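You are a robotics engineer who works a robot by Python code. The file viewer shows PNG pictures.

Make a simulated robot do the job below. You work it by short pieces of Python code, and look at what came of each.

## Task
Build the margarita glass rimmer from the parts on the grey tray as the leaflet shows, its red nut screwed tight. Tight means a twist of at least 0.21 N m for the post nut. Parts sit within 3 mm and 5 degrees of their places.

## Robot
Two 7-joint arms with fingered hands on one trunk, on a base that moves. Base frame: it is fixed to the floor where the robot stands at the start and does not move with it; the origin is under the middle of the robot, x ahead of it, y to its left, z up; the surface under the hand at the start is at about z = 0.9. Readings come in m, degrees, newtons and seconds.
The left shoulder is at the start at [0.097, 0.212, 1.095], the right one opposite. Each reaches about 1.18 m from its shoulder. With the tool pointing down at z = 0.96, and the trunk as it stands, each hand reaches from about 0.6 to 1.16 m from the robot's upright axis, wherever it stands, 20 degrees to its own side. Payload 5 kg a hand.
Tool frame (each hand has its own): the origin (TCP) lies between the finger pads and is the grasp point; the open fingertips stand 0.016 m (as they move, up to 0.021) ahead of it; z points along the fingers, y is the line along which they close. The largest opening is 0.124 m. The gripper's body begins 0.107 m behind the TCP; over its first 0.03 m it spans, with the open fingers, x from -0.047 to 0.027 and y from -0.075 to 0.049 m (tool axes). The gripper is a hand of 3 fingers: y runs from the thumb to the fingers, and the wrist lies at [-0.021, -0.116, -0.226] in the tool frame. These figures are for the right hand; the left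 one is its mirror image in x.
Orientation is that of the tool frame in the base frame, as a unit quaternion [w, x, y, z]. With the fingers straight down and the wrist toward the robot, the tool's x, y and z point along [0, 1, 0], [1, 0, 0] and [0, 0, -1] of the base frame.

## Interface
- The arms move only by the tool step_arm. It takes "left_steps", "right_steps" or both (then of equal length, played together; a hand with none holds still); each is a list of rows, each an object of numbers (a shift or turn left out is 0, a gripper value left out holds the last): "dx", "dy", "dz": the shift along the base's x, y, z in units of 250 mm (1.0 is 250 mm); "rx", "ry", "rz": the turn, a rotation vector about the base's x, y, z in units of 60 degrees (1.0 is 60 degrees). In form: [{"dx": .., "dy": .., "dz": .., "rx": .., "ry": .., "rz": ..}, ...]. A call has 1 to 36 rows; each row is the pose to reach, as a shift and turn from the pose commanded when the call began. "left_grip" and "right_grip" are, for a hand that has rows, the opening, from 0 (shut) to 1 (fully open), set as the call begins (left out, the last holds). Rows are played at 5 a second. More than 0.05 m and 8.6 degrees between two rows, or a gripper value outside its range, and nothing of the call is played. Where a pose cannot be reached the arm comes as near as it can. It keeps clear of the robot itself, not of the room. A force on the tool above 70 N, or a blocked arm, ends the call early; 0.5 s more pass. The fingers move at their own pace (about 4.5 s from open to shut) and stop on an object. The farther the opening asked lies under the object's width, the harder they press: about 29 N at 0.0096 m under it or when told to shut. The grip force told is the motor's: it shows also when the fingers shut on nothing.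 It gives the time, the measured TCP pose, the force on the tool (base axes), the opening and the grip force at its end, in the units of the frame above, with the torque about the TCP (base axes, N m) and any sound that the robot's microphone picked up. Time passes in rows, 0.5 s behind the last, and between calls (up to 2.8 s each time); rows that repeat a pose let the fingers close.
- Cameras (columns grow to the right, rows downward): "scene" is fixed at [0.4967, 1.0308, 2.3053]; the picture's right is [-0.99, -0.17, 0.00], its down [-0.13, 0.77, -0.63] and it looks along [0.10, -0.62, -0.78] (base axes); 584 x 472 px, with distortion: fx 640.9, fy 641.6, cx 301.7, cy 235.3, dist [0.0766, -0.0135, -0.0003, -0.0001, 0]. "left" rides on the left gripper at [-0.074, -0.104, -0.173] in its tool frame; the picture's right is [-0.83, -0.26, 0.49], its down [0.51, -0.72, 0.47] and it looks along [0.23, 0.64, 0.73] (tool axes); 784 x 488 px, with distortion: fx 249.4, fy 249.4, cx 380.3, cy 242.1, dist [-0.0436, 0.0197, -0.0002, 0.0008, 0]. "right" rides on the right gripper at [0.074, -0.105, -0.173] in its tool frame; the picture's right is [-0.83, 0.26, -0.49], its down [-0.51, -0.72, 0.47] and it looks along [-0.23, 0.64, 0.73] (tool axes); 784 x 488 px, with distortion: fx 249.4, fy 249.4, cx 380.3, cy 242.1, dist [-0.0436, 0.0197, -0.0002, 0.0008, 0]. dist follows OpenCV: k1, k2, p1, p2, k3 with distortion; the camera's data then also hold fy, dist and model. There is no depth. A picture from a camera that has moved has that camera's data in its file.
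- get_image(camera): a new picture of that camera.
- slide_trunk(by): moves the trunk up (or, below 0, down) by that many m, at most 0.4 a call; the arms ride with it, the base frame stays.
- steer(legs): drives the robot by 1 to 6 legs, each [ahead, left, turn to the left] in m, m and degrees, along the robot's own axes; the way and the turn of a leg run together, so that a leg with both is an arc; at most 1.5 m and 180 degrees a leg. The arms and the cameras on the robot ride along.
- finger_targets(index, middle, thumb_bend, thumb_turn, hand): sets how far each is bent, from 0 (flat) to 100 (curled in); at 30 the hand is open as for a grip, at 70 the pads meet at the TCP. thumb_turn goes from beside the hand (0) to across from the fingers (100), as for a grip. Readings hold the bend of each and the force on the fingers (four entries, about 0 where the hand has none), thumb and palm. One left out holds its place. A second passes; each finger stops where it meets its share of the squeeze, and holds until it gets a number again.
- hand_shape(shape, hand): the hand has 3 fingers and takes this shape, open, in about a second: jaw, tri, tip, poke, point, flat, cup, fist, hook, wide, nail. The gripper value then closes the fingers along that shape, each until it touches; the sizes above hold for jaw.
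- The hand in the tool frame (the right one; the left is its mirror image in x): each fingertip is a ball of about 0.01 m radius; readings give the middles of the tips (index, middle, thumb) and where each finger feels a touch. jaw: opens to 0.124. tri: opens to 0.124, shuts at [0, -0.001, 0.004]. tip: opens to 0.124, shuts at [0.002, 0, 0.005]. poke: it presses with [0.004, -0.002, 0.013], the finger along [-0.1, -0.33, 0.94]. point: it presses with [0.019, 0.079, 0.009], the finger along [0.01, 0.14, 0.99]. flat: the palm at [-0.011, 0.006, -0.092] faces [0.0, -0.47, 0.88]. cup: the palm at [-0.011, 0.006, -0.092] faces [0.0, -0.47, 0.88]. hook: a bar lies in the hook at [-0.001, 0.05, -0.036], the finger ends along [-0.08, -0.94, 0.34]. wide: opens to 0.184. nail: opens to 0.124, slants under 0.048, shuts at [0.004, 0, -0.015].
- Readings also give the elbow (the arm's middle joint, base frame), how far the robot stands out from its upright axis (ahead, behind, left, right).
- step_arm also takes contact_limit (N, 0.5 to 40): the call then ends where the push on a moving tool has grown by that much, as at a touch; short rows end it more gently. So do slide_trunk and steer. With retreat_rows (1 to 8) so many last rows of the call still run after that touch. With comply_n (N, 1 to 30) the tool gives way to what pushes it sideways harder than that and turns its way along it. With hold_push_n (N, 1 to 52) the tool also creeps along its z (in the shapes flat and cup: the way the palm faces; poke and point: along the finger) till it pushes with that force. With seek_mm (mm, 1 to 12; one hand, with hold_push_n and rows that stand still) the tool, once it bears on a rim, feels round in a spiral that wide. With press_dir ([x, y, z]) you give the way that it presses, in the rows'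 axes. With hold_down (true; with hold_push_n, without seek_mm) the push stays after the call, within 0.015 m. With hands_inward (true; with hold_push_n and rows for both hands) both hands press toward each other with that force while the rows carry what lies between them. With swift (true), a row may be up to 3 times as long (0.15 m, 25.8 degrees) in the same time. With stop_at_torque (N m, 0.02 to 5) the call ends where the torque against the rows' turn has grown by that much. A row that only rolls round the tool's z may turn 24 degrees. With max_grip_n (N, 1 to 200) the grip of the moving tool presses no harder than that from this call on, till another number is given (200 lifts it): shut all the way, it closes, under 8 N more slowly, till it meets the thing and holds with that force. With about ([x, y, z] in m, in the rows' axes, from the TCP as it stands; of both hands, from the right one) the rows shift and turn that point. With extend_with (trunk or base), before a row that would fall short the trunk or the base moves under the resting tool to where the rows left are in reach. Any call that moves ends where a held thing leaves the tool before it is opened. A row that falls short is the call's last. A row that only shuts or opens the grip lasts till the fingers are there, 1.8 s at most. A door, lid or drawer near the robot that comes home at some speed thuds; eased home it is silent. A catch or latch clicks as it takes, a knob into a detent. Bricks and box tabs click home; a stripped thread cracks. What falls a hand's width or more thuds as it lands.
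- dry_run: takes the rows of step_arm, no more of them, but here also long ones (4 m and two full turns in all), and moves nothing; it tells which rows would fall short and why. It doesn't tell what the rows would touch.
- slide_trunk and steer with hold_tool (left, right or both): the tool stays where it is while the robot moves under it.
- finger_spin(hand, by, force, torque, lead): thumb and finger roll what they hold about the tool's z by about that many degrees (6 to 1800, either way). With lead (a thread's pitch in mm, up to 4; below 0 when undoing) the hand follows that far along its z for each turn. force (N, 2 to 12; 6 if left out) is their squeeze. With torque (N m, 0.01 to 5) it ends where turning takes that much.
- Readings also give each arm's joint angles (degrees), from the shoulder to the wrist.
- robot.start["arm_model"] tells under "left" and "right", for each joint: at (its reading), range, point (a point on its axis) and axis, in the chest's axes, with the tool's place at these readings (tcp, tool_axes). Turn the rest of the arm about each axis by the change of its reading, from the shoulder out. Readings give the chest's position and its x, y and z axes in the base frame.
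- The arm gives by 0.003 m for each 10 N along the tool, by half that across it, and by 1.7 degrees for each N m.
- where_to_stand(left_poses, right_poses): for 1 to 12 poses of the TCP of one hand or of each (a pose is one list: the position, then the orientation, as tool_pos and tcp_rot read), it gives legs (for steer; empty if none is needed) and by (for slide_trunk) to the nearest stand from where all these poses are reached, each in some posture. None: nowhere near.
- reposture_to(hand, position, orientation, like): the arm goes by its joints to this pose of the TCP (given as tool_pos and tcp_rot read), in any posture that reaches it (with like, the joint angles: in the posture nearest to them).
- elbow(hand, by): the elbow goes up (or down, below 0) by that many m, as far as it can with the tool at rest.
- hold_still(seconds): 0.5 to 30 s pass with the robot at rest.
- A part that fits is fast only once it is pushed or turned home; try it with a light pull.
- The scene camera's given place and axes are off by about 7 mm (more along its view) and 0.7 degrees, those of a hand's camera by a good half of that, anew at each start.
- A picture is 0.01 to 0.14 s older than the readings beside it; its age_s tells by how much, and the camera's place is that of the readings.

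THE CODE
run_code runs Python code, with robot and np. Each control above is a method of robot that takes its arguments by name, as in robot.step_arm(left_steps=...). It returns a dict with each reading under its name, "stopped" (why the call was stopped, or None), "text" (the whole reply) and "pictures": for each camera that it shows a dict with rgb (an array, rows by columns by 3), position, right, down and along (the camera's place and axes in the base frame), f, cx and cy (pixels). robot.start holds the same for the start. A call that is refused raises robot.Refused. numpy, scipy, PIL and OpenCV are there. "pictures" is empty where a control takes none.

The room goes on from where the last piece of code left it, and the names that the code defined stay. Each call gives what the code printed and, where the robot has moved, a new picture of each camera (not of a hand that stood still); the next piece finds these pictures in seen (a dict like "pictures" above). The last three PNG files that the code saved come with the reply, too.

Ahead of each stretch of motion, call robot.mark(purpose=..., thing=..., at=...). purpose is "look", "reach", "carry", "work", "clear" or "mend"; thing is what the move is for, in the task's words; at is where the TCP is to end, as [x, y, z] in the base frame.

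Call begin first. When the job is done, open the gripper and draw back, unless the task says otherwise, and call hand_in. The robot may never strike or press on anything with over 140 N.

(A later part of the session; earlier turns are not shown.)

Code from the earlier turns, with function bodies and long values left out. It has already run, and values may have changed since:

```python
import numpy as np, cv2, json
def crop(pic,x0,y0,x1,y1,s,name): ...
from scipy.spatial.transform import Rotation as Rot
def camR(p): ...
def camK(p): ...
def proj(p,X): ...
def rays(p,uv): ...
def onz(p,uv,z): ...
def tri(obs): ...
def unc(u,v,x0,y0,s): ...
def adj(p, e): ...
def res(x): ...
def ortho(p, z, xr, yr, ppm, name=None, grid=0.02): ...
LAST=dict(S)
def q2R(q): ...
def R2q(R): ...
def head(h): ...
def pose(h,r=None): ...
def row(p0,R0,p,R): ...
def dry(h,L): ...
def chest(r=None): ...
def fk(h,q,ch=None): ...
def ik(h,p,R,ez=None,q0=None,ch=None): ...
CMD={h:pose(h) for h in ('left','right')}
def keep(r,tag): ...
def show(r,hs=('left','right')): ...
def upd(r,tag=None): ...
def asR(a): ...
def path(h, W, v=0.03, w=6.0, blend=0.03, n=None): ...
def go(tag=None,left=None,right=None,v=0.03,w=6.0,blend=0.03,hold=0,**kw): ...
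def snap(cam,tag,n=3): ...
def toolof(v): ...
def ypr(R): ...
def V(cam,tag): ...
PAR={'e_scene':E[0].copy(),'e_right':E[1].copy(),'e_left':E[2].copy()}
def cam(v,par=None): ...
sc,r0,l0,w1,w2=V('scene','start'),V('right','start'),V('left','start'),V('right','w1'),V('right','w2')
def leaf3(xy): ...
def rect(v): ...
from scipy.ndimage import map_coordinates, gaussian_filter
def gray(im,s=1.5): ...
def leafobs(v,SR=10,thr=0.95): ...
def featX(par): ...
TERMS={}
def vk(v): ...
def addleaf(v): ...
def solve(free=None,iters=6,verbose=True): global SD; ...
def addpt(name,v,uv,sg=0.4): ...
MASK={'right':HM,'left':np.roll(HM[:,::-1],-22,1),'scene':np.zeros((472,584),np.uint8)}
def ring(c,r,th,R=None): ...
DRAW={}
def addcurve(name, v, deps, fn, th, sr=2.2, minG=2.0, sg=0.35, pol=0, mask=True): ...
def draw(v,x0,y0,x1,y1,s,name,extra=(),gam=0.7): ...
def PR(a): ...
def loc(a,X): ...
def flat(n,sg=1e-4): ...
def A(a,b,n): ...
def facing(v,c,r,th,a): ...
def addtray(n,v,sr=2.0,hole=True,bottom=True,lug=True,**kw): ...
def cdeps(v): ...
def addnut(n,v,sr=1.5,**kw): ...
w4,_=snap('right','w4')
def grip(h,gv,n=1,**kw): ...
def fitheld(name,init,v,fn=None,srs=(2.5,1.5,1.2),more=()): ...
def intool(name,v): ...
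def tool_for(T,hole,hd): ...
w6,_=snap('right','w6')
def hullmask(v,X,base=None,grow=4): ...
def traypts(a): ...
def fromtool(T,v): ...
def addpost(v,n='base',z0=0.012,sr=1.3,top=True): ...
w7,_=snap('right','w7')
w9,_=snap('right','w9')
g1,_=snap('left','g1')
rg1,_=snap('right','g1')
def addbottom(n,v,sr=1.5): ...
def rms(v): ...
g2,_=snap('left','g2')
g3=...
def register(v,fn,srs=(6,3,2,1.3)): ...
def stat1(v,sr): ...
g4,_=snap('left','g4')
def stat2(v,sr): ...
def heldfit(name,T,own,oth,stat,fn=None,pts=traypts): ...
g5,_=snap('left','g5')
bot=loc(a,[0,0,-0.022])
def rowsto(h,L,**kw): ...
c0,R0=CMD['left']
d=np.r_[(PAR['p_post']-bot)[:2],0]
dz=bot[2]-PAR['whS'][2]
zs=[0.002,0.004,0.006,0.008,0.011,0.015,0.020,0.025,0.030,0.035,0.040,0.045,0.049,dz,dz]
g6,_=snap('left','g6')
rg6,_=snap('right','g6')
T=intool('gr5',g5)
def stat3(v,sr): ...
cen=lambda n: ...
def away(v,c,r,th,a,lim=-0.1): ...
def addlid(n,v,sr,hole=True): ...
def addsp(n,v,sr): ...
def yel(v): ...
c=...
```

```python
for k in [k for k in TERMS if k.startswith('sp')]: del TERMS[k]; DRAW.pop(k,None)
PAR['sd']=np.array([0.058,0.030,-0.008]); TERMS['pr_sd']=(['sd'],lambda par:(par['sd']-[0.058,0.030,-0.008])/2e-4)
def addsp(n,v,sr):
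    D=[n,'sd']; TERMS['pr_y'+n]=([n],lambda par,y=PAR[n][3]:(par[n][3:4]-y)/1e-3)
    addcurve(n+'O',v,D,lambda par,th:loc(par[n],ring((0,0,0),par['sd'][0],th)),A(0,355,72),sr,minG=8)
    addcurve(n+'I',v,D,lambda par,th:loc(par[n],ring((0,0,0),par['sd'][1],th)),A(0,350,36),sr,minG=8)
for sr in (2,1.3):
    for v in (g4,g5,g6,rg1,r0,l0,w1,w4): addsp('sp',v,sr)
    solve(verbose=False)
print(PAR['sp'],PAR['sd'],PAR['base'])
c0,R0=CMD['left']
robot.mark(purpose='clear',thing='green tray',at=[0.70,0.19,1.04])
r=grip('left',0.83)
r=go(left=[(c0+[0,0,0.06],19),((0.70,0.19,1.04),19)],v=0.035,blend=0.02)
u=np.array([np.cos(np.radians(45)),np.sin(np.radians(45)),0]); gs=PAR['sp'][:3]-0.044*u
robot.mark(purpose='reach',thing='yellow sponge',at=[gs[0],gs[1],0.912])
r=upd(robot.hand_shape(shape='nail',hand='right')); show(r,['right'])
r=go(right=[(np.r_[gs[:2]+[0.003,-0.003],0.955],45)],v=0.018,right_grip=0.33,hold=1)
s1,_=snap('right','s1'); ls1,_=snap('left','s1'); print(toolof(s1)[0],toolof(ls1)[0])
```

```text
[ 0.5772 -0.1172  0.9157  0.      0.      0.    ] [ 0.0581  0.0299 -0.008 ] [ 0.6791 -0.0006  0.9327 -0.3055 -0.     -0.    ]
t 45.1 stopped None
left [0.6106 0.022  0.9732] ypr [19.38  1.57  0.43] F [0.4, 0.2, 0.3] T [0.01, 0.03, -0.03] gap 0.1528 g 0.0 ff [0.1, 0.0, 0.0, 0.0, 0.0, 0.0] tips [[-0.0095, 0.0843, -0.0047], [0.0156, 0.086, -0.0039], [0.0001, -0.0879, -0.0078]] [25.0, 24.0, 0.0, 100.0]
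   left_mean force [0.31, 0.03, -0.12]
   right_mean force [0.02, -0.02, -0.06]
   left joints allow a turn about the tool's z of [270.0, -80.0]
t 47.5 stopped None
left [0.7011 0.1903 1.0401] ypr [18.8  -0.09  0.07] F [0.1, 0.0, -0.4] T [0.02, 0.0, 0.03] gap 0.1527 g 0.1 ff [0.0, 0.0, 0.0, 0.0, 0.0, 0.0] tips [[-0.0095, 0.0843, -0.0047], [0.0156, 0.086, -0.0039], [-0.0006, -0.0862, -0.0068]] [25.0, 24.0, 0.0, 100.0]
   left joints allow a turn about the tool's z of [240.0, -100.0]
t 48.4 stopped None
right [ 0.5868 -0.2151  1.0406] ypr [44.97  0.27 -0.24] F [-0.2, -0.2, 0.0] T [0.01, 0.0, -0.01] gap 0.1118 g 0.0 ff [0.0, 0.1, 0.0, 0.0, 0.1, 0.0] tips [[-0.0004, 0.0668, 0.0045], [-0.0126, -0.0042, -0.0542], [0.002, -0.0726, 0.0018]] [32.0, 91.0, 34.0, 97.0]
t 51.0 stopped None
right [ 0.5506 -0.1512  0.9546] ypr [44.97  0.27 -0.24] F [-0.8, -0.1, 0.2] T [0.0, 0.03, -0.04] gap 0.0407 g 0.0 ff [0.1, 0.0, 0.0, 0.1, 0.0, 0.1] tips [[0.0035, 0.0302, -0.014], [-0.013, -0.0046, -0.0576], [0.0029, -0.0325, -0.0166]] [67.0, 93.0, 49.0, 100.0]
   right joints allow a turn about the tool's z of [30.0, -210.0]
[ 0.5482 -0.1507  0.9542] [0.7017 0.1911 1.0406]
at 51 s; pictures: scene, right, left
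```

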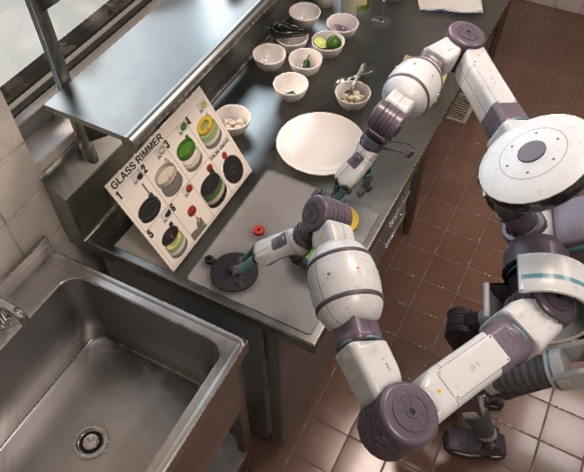

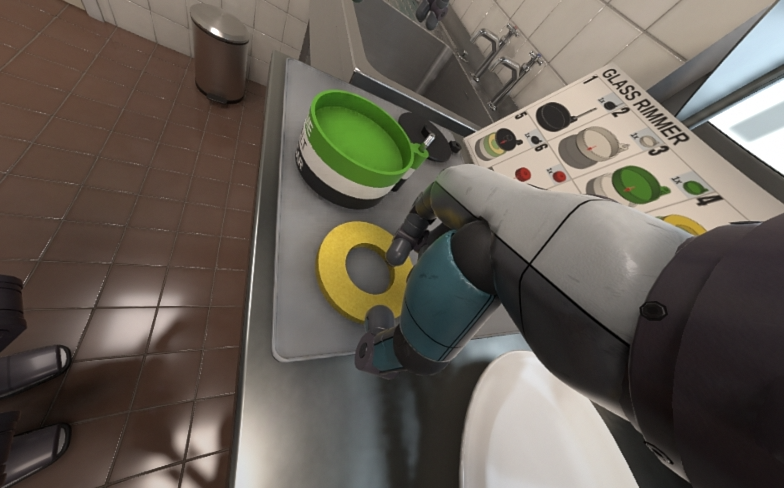

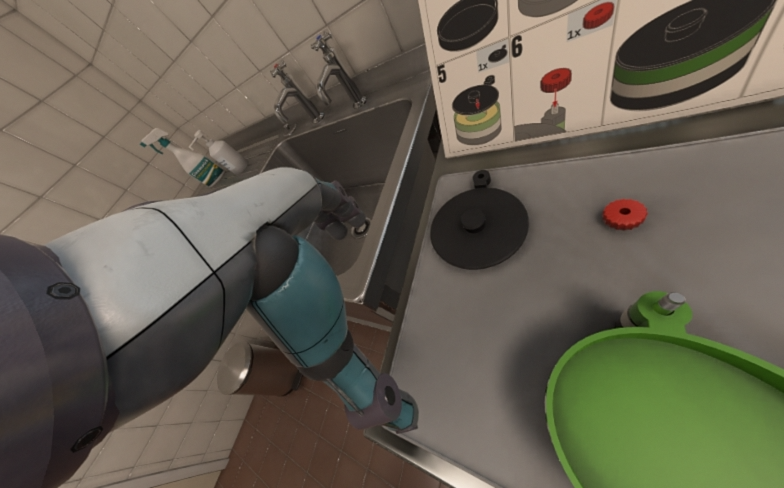

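```python
MN=np.zeros((488,784),np.uint8)
cv2.fillPoly(MN,[np.array([(784,215),(690,228),(600,190),(520,178),(470,160),(440,163),(412,200),(385,250),(383,268),(402,268),(400,300),(392,303),(366,303),(352,345),(353,376),(450,378),(498,310),(530,368),(625,420),(660,488),(784,488)],np.int32)],1)
MASK['right']=MN
PAR['grS']=np.r_[PAR['gr6'][:4],0,0]; flat('grS')
def stat4(v,sr):
    addtray('grS',v,sr,hole=False,bottom=v['cam']=='right')
    if v['cam']=='right': addbottom('whS',v,sr); addbottom('base2',v,sr); addsp('sp',v,sr)
    else: addlid('lid',v,sr); addnut('nut',v,min(2,sr))
for v in (s1,ls1): register(v,stat4,(3,2))
solve(verbose=False)
for v in (s1,ls1): register(v,stat4,(1.3,))
solve(verbose=False); print([cen(n) for n in ('base','base2','whS','grS')],PAR['grS'],PAR['sp'])
gs=PAR['sp'][:3]-0.044*u-head(45).apply([0.003,-0.001,0]); gs[2]=0.914
r=go(right=[(gs,45)],v=0.012)
r=go(right=[(gs,45)],hold_push_n=3,hold=2)
s2,_=snap('right','s2'); print(toolof(s2)[0])
crop(s2,280,180,480,400,4.5,'a.png')
```

```text
rights1 37 leaf points
{'pr_n_rights1': 1.0, 'leaf_rights1': 0.5, 'grSO_rights1': 2.0, 'grSI_rights1': 0.5, 'grSL_rights1': 0.9, 'grSB_rights1': 0.4, 'whSB_rights1': 0.4, 'base2B_rights1': 0.5, 'spO_rights1': 0.5, 'spI_rights1': 0.4}
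[ 0.0006  0.0001  0.0002 -0.0017  0.0004  0.0003]
lefts1 17 leaf points
{'pr_n_lefts1': 1.1, 'leaf_lefts1': 0.4, 'grSO_lefts1': 1.1, 'grSI_lefts1': 0.5, 'grSL_lefts1': 1.7, 'lidO_lefts1': 0.3, 'lidB_lefts1': 0.7, 'lidL_lefts1': 0.7, 'lidH_lefts1': 0.7, 'lidK_lefts1': 0.9, 'lidF_lefts1': 0.5, 'nutH_lefts1': 0.4}
[ 0.0004 -0.0001  0.0002 -0.002   0.0027  0.001 ]
rights1 37 leaf points
{'pr_n_rights1': 0.8, 'leaf_rights1': 0.4, 'grSO_rights1': 0.5, 'grSI_rights1': 0.4, 'grSL_rights1': 0.9, 'grSB_rights1': 0.5, 'whSB_rights1': 0.3, 'base2B_rights1': 0.4, 'spO_rights1': 0.4, 'spI_rights1': 0.3}
[ 0.0002  0.0001  0.0003 -0.0017  0.001   0.0002]
lefts1 18 leaf points
{'pr_n_lefts1': 1.0, 'leaf_lefts1': 0.3, 'grSO_lefts1': 1.1, 'grSI_lefts1': 0.4, 'grSL_lefts1': 0.6, 'lidO_lefts1': 0.4, 'lidB_lefts1': 0.4, 'lidL_lefts1': 0.7, 'lidH_lefts1': 0.6, 'lidK_lefts1': 0.9, 'lidF_lefts1': 0.4, 'nutH_lefts1': 0.3}
[ 0.0006  0.0002 -0.0001 -0.0014  0.0016  0.0004]
[array([0.6045, 0.0228, 0.9329]), array([0.6046, 0.0231, 0.933 ]), array([0.6041, 0.0227, 0.955 ]), array([0.6046, 0.0221, 0.9771])] [ 0.679  -0.0013  0.9771 -0.3046  0.     -0.    ] [ 0.577  -0.1173  0.916  -0.      0.      0.    ]
t 52.6 stopped None
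right [ 0.5501 -0.1505  0.9139] ypr [44.97  0.32 -0.13] F [-0.7, 0.1, -0.5] T [-0.01, 0.0, 0.02] gap 0.0407 g 0.0 ff [0.1, 0.0, 0.1, 0.0, 0.0, 0.1] tips [[0.0035, 0.0302, -0.014], [-0.013, -0.0046, -0.0576], [0.0029, -0.0325, -0.0166]] [67.0, 93.0, 49.0, 100.0]
   right joints allow a turn about the tool's z of [20.0, -210.0]
t 54.0 stopped None
right [ 0.55   -0.1496  0.9089] ypr [44.97  0.27 -0.24] F [0.4, 0.3, -0.3] T [-0.01, 0.0, -0.01] gap 0.0407 g 0.0 ff [0.0, 0.1, 0.0, 0.1, 0.0, 0.0] tips [[0.0035, 0.0302, -0.014], [-0.013, -0.0046, -0.0576], [0.0029, -0.0325, -0.0166]] [67.0, 93.0, 49.0, 100.0]
   left_mean force [0.16, 0.1, 0.24]
   right_mean force [0.13, 0.04, -0.1]
   right joints allow a turn about the tool's z of [20.0, -210.0]
[ 0.5479 -0.1509  0.9073]
at 54 s; pictures: scene, right, a.png
```

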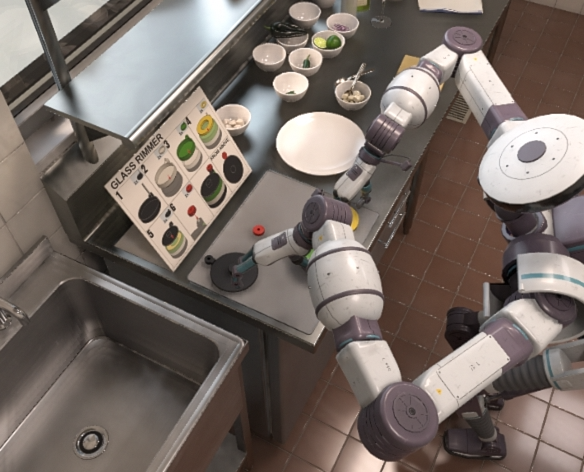

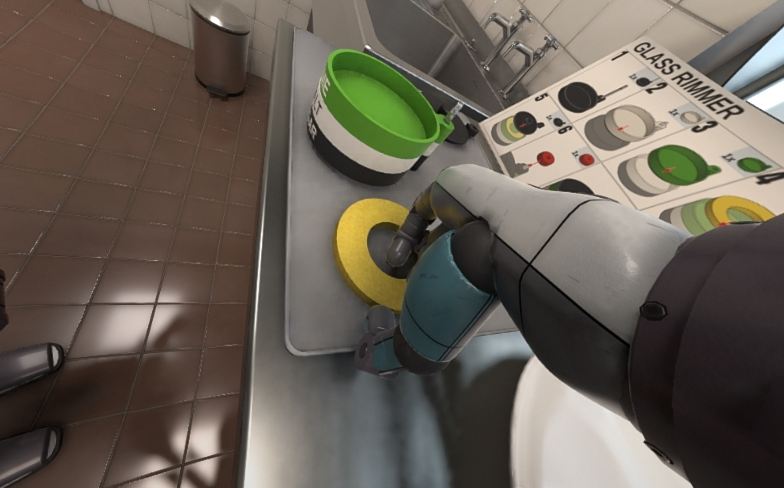

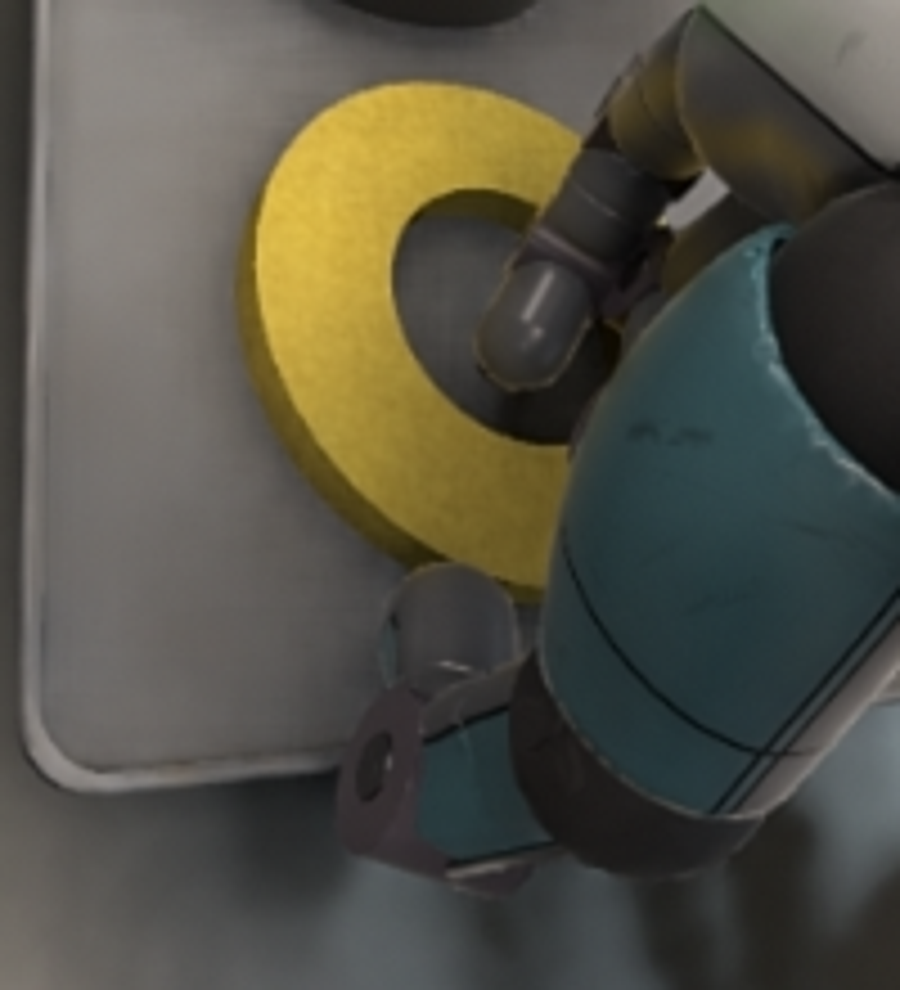

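```python
r=upd(robot.step_arm(right_steps=[dict(dx=0.)]*6,hold_push_n=3)); show(r,['right'])
s3,_=snap('right','s3'); print(toolof(s3)[0])
draw(s3,280,180,480,400,4.5,'a.png',extra=[ring(PAR['sp'][:3]-[0,0,z],rr,A(0,360,70)) for z in (0,0.01) for rr in (.058,.03)])
```

```text
t 55.6 stopped None
right [ 0.5501 -0.1504  0.9027] ypr [44.97  0.27 -0.24] F [1.1, 0.4, -0.1] T [0.0, 0.02, -0.02] gap 0.0407 g 0.1 ff [0.1, 0.1, 0.1, 0.0, 0.0, 0.0] tips [[0.0035, 0.0302, -0.014], [-0.013, -0.0046, -0.0576], [0.0029, -0.0325, -0.0166]] [67.0, 93.0, 49.0, 100.0]
   left_mean force [0.09, -0.11, 0.03]
   right_mean force [-0.19, -0.09, 0.0]
   right joints allow a turn about the tool's z of [20.0, -210.0]
[ 0.5477 -0.1499  0.9006]
at 56 s; pictures: scene, right, a.png
```

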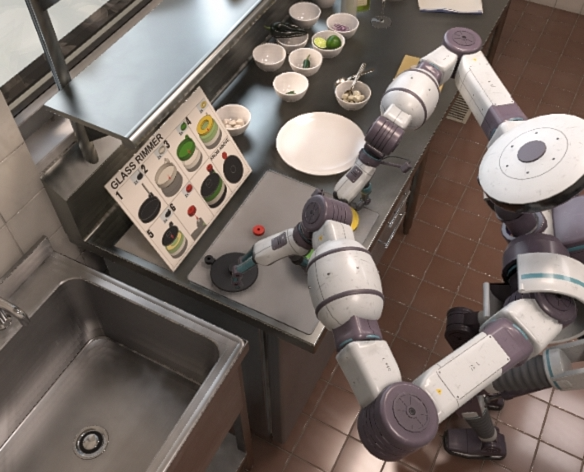

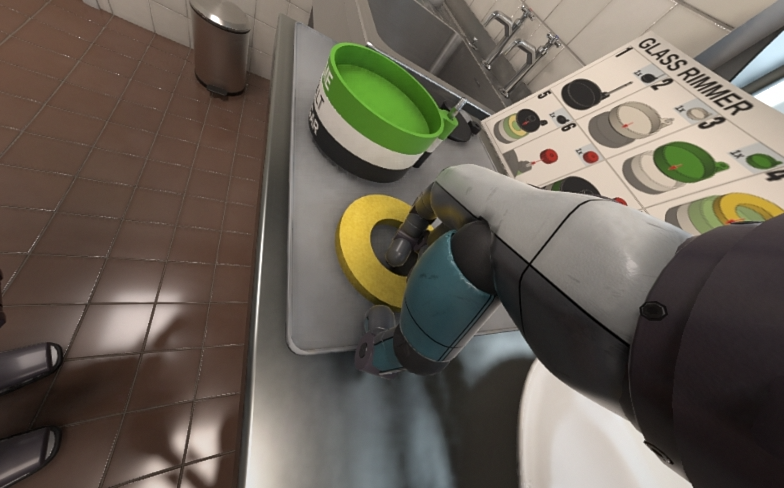

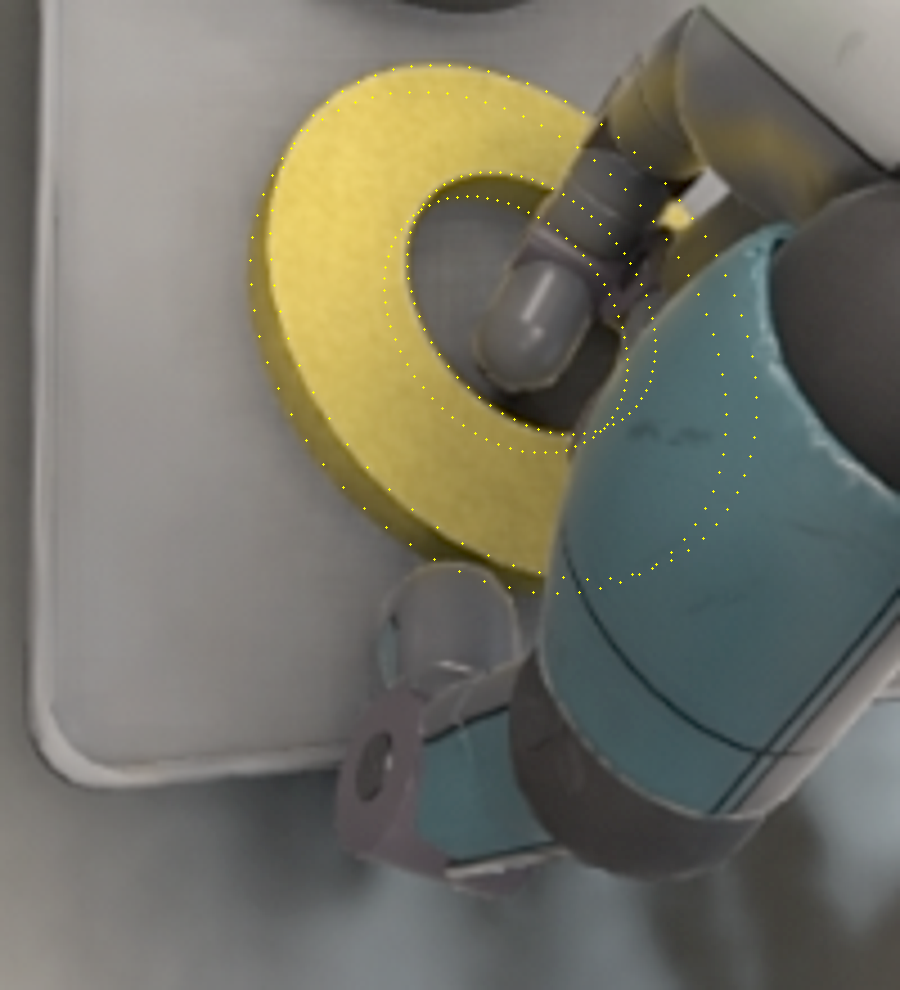

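```python
r=upd(robot.step_arm(right_steps=[dict(dx=0.)]*5,hold_push_n=3)); show(r,['right'])
s3,_=snap('right','s3'); print(toolof(s3)[0])
draw(s3,280,180,480,400,4.5,'a.png',extra=[ring(PAR['sp'][:3]-[0,0,z],rr,A(0,360,70)) for z in (0,0.008) for rr in (.058,.03)])
```

```text
t 56.8 stopped None
right [ 0.5498 -0.15    0.8988] ypr [44.97  0.11 -0.04] F [0.4, -0.7, 2.3] T [0.07, -0.08, -0.03] gap 0.0415 g 0.1 ff [2.9, 0.0, 0.0, 0.0, 0.0, 0.0] tips [[0.004, 0.0304, -0.0145], [-0.013, -0.0046, -0.0576], [0.0029, -0.0325, -0.0166]] [68.0, 93.0, 49.0, 100.0]
   left_mean force [0.01, -0.12, 0.01]
   right_mean force [0.48, 0.15, 1.38]
   right_touch [[0.0086, 0.025, -0.005], None, None]
   right joints allow a turn about the tool's z of [20.0, -210.0]
[ 0.5481 -0.1503  0.8968]
at 57 s; pictures: scene, right, a.png
```

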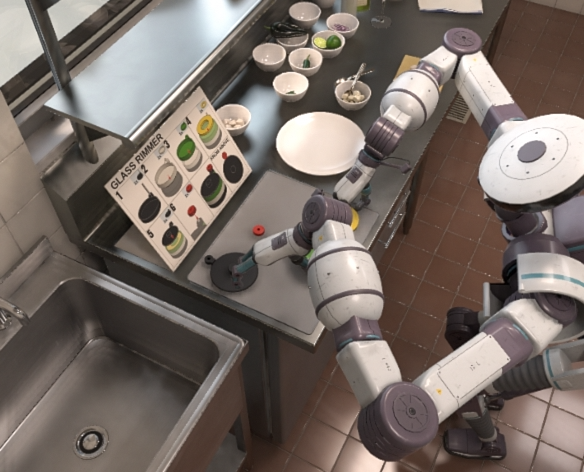

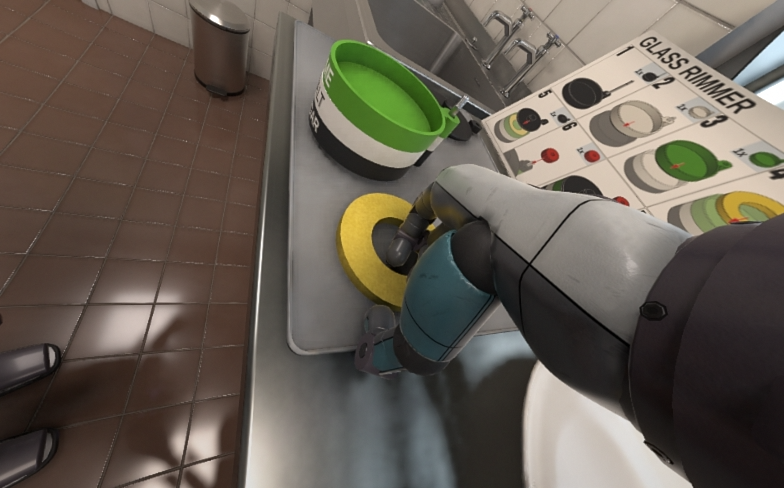

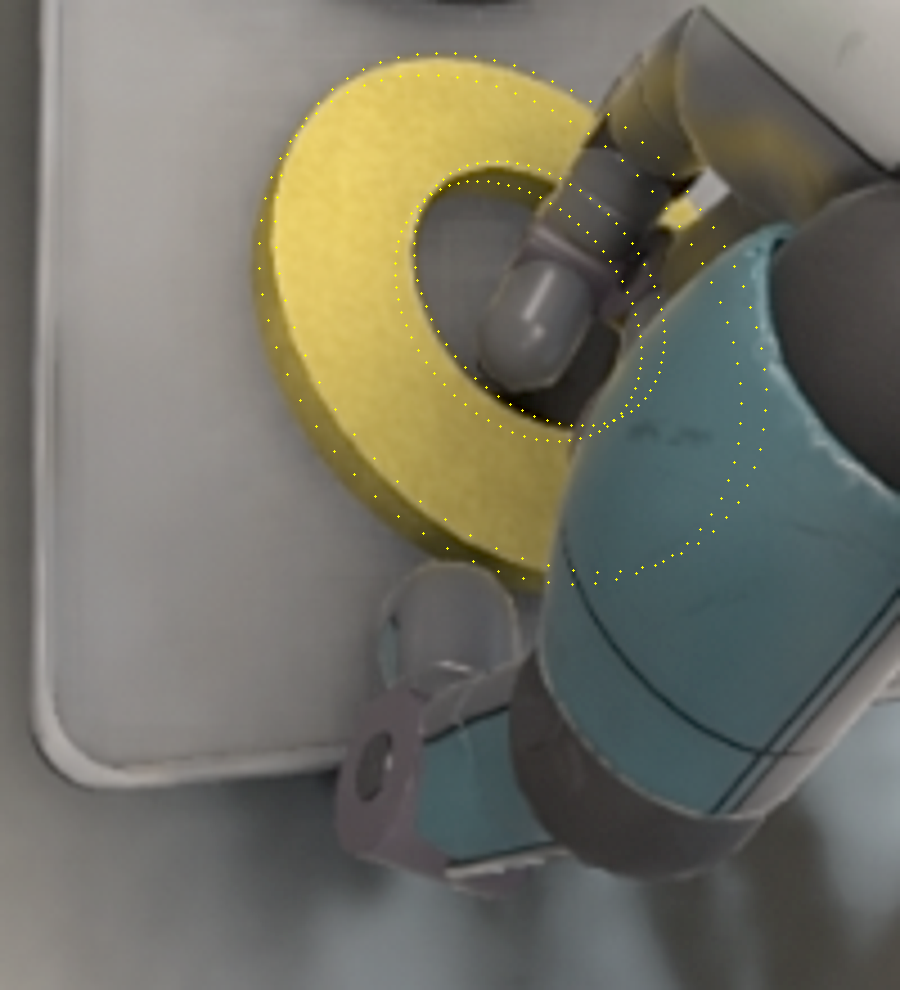

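```python
r=upd(robot.step_arm(right_steps=[dict(dx=0.)],right_grip=0.0,max_grip_n=8,hold_push_n=3)); show(r,['right'])
s4,_=snap('right','s4'); print(toolof(s4)[0])
draw(s4,280,20,480,400,3,'a.png')
ex=[ring(PAR['nut'][:3]-[0,0,z],rr,A(0,360,40)) for z in (0,0.01) for rr in (.016,.0042)]
draw(w4,230,270,300,340,12,'b.png',extra=ex,gam=.5); draw(g3,550,70,630,140,12,'c.png',extra=ex,gam=.5)
```

```text
t 59.1 stopped None
right [ 0.55   -0.1509  0.8985] ypr [44.97  0.21 -0.09] F [0.3, 0.0, 4.1] T [0.03, 0.01, 0.0] gap 0.0212 g 8.0 ff [8.8, 0.0, 0.0, 0.0, 6.7, 0.0] tips [[0.0042, 0.0192, -0.0154], [-0.0119, -0.0048, -0.0695], [0.003, -0.0234, -0.0165]] [73.0, 99.0, 50.0, 100.0]
   right_touch [[0.007, 0.0115, -0.0119], None, [0.0022, -0.0141, -0.0155]]
   right joints allow a turn about the tool's z of [20.0, -210.0]
[ 0.5481 -0.1492  0.8963]
at 59 s; pictures: scene, right, a.png, b.png, c.png
```

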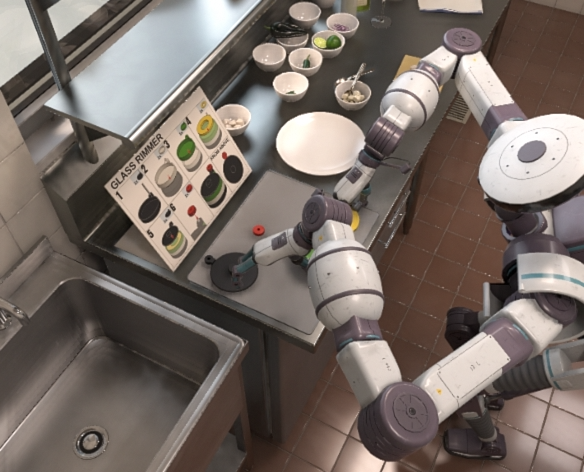

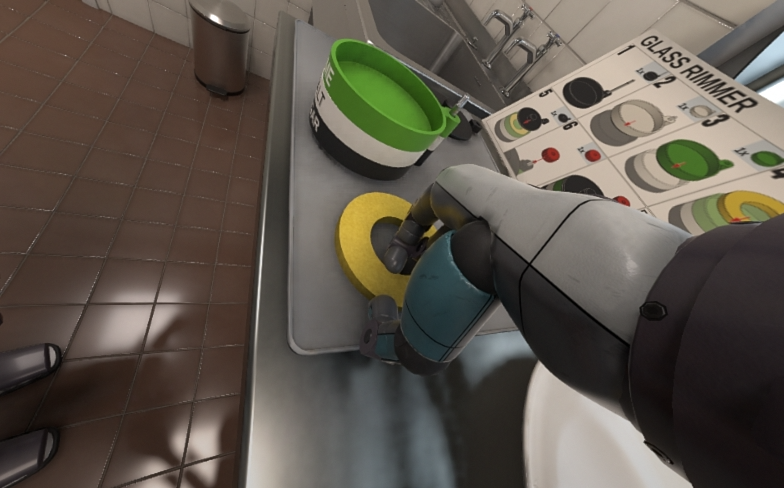

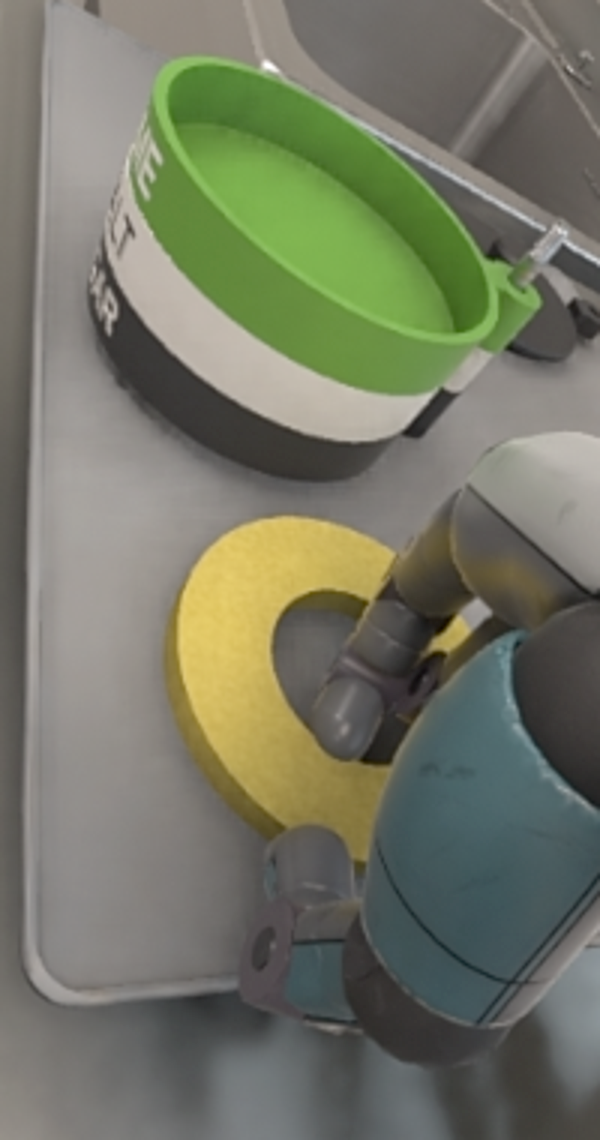

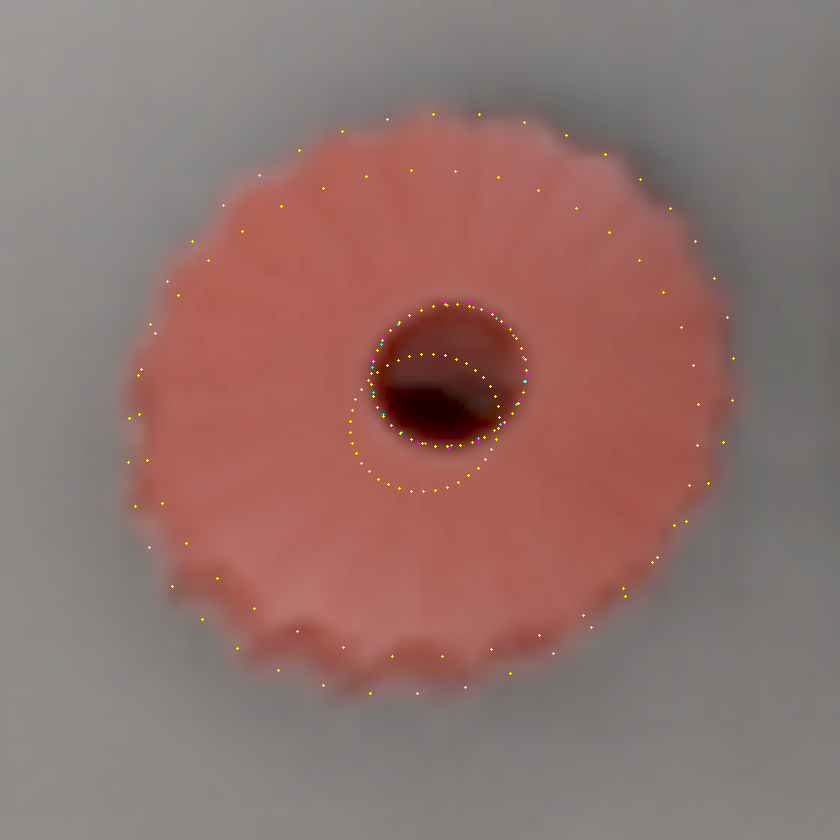

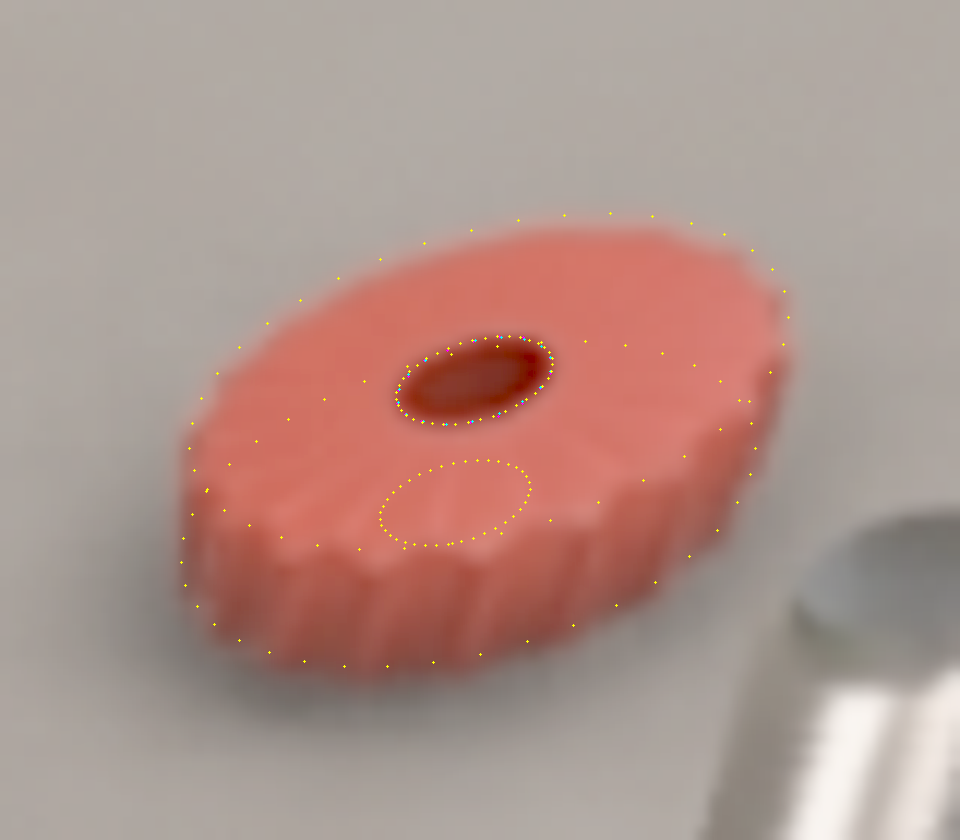

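```python
CMD['right']=(np.array([0.5488,-0.1503,0.8965]),head(45))
cS=cen('grS'); off=PAR['sp'][:3]-np.array([0.5488,-0.1503,0.898])
tgt=cS-off+[0,0,0.010+0.022]; print(tgt)
robot.mark(purpose='carry',thing='yellow sponge',at=(tgt-[0,0,0.024]).tolist())
c0,R0=CMD['right']
r=rowsto('right',[(c0+[0,0,z],R0) for z in (0.006,0.014,0.022,0.030,0.040)])
s5,_=snap('right','s5',1)
print(r['right_finger_gap'])
if r['right_finger_gap']>0.015 and not r['stopped']:
    r=go(right=[(np.r_[c0[:2],tgt[2]+0.008],45),(tgt,45)],v=0.022,blend=0.03,hold=1)
    s6,_=snap('right','s6'); ls6,_=snap('left','s6'); print(toolof(s6)[0])
    draw(s6,280,150,480,400,4,'a.png'); draw(ls6,520,260,784,488,4,'b.png')
```

```text
[ 0.5764 -0.0109  0.9911]
t 60.5 stopped None
right [ 0.55   -0.1496  0.9383] ypr [44.97  0.17 -0.19] F [0.2, -0.3, -0.1] T [0.01, -0.01, -0.02] gap 0.0206 g 8.0 ff [5.9, 0.0, 0.0, 0.1, 6.0, 0.0] tips [[0.0042, 0.0192, -0.0154], [-0.0133, -0.0032, -0.0708], [0.003, -0.0234, -0.0165]] [73.0, 100.0, 50.0, 100.0]
   right_touch [[0.0041, 0.0118, -0.0145], None, [0.0023, -0.0139, -0.016]]
   right joints allow a turn about the tool's z of [20.0, -210.0]
0.0206
t 63.2 stopped None
right [ 0.5765 -0.0102  0.9922] ypr [44.82  0.27 -0.24] F [1.0, -0.1, -0.2] T [-0.01, 0.03, -0.02] gap 0.0204 g 8.3 ff [6.1, 0.0, 0.0, 0.0, 6.1, 0.1] tips [[0.0049, 0.0193, -0.0137], [-0.0133, -0.0032, -0.0708], [0.0042, -0.0227, -0.0164]] [73.0, 100.0, 50.0, 100.0]
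   right_touch [[0.0064, 0.0121, -0.0135], None, [0.0023, -0.0144, -0.0151]]
   right joints allow a turn about the tool's z of [130.0, -160.0]
[ 0.5757 -0.0107  0.99  ]
at 63 s; pictures: scene, right, a.png, b.png
```

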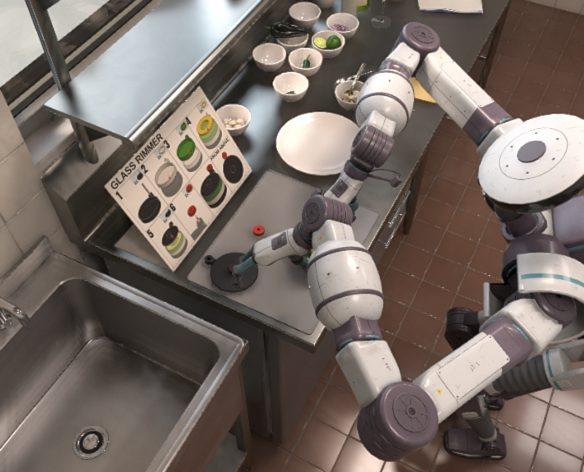

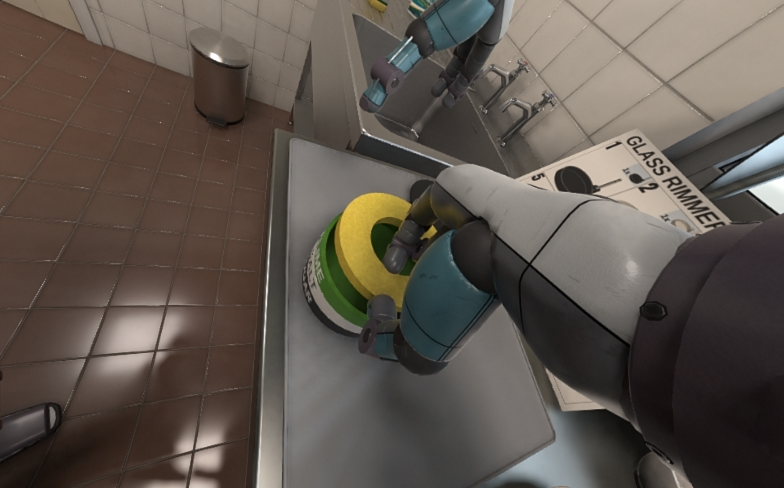

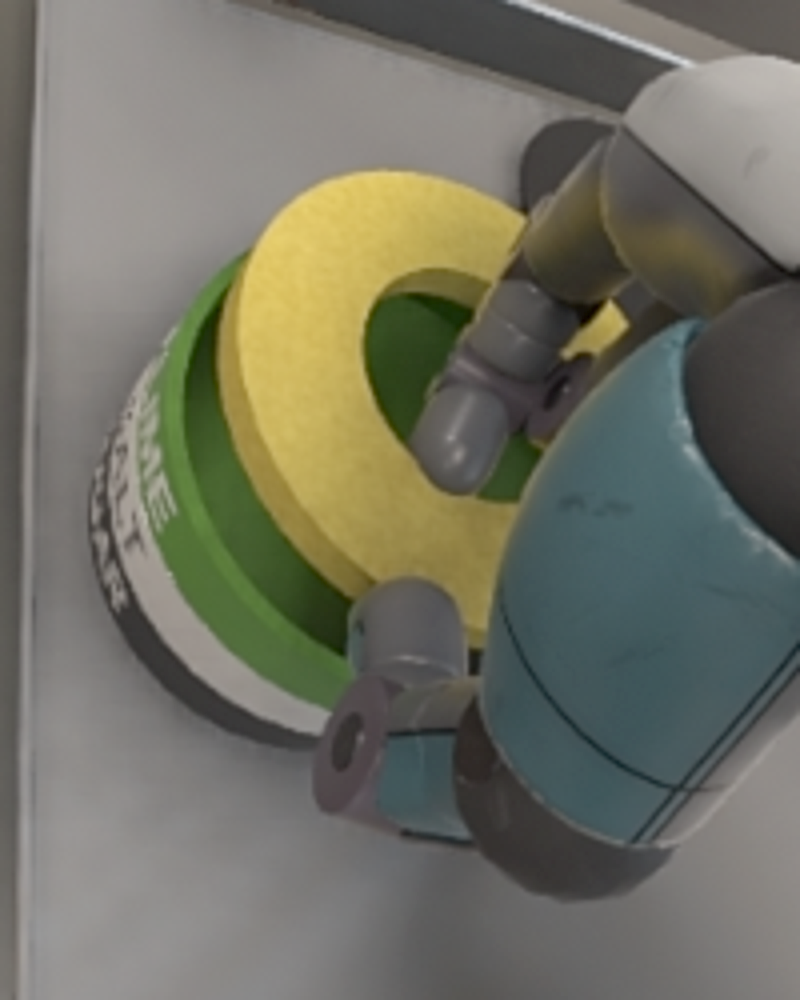

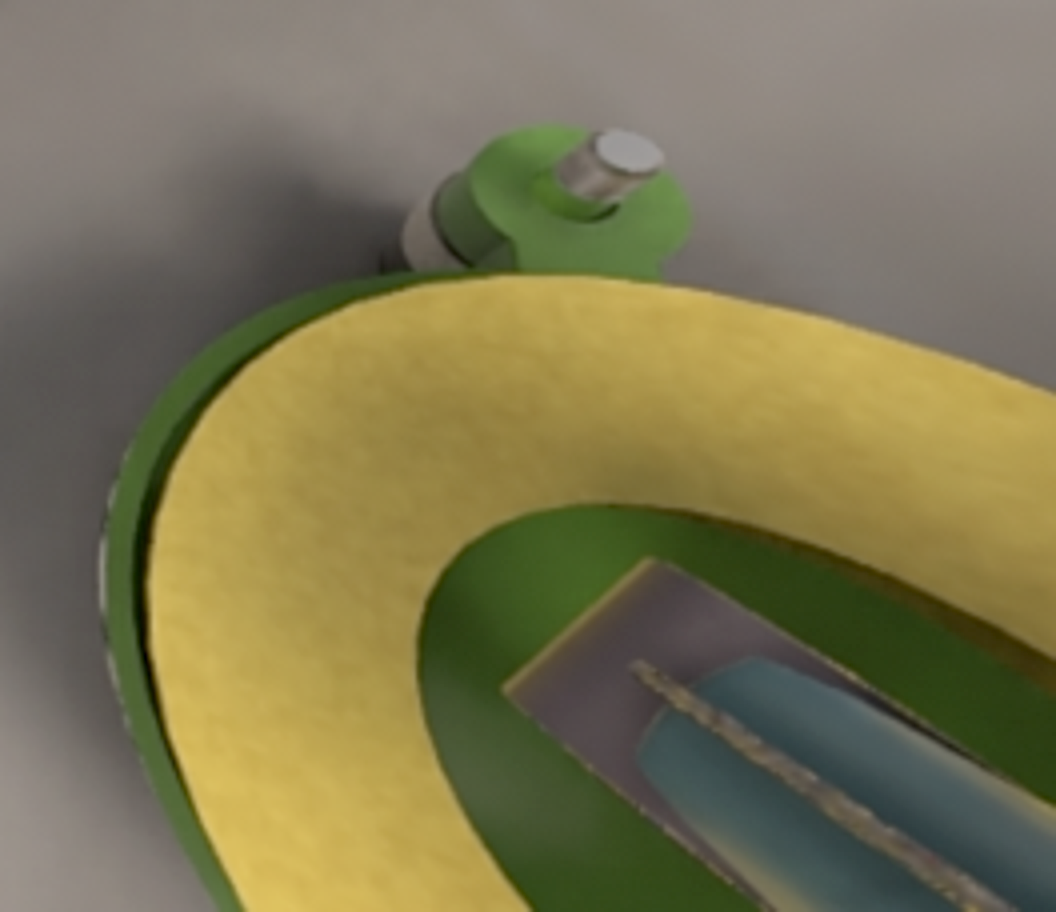

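```python
PAR['sd'][2]=-0.010; TERMS['pr_sd']=(['sd'],lambda par:(par['sd']-[0.058,0.030,-0.010])/2e-4)
sppts=lambda a: loc(a,np.vstack([ring((0,0,z),.058,A(0,360,40)) for z in (0,-.01)]))
p,R=toolof(s6); a0=np.r_[p+off,0,0,0]
MN2=MN.copy(); cv2.fillPoly(MN2,[np.array([(380,255),(384,275),(408,278),(410,240)],np.int32),np.array([(364,292),(400,292),(400,340),(362,340)],np.int32)],1); MASK['right']=MN2
def stat5(v,sr):
    addtray('grS',v,sr,hole=False,bottom=v['cam']=='right')
    if v['cam']=='right': addbottom('whS',v,sr); addbottom('base2',v,sr)
    else: addlid('lid',v,sr); addnut('nut',v,min(2,sr))
for v in (s6,ls6):
    v['mask']=hullmask(v,sppts(a0),grow=4); register(v,stat5,(3,2,1.3)); v['mask']=MASK[v['cam']]
a=fitheld('sp6',a0,s6,addsp,srs=(3,2,1.3)).copy(); a=fitheld('sp6',a,s6,addsp,srs=(4,2,1.3),more=[ls6]).copy(); print(cen('grS'))
T=intool('sp6',s6)
Rs=Rot.from_rotvec(np.radians(6)*np.array([-u[1],u[0],0]))   # far side down
Rt=Rs*T[1].inv(); mid=cen('grS').copy()
pt=mid+Rs.apply([0,0,0.005])-Rt.apply(T[0])
th=pt+Rt.apply(LAST['right_fingertips'][2]); pt[2]+=(cen('grS')[2]+0.010+0.0005)-th[2]
print(pt,ypr(Rt),'sponge bottom near/far',[(pt+Rt.apply(T[0])+Rs.apply(np.r_[k*0.058*u[:2],-0.01])) for k in (-1,1)])
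draw(s6,280,150,480,400,4,'a.png'); draw(ls6,520,260,784,488,4,'b.png')
```

```text
rights6 7 leaf points
{'pr_n_rights6': 1.5, 'leaf_rights6': 0.5, 'grSO_rights6': 0.7, 'grSI_rights6': 0.7, 'grSB_rights6': 0.5, 'whSB_rights6': 0.5, 'base2B_rights6': 0.5}
[-0.0004 -0.0007 -0.0004  0.0016  0.0017  0.0023]
lefts6 17 leaf points
{'pr_n_lefts6': 0.9, 'leaf_lefts6': 0.3, 'grSO_lefts6': 0.7, 'grSI_lefts6': 0.7, 'grSL_lefts6': 0.6, 'lidO_lefts6': 0.4, 'lidB_lefts6': 0.4, 'lidL_lefts6': 0.6, 'lidH_lefts6': 0.7, 'lidK_lefts6': 0.9, 'lidF_lefts6': 0.5, 'nutH_lefts6': 0.3}
[ 0.0003 -0.     -0.0001 -0.0019  0.0021  0.001 ]
sp6 [0.6031 0.0226 1.009 ] [0.   0.19 0.21] sd [0.0006 0.0004 0.0008 0.001  0.0061 0.0056] hole in tool [ 0.0041  0.0428 -0.0192]
{'pr_ysp6': 0.0, 'sp6O_rights6': 0.3, 'sp6I_rights6': 0.2}
sp6 [0.6033 0.0231 1.0086] [0.   0.19 0.38] sd [0.     0.     0.0001 0.001  0.003  0.0022] hole in tool [ 0.0043  0.0432 -0.0188]
{'pr_ysp6': 0.0, 'sp6O_rights6': 0.6, 'sp6I_rights6': 0.7, 'sp6O_lefts6': 0.7, 'sp6I_lefts6': 0.6}
[0.6046 0.0221 0.9771]
[ 0.5762 -0.0116  0.9689] [44.99  6.04 -0.42] sponge bottom near/far [array([ 0.5634, -0.0191,  0.9783]), array([0.645 , 0.0625, 0.9662])]
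at 63 s; pictures: a.png, b.png
```

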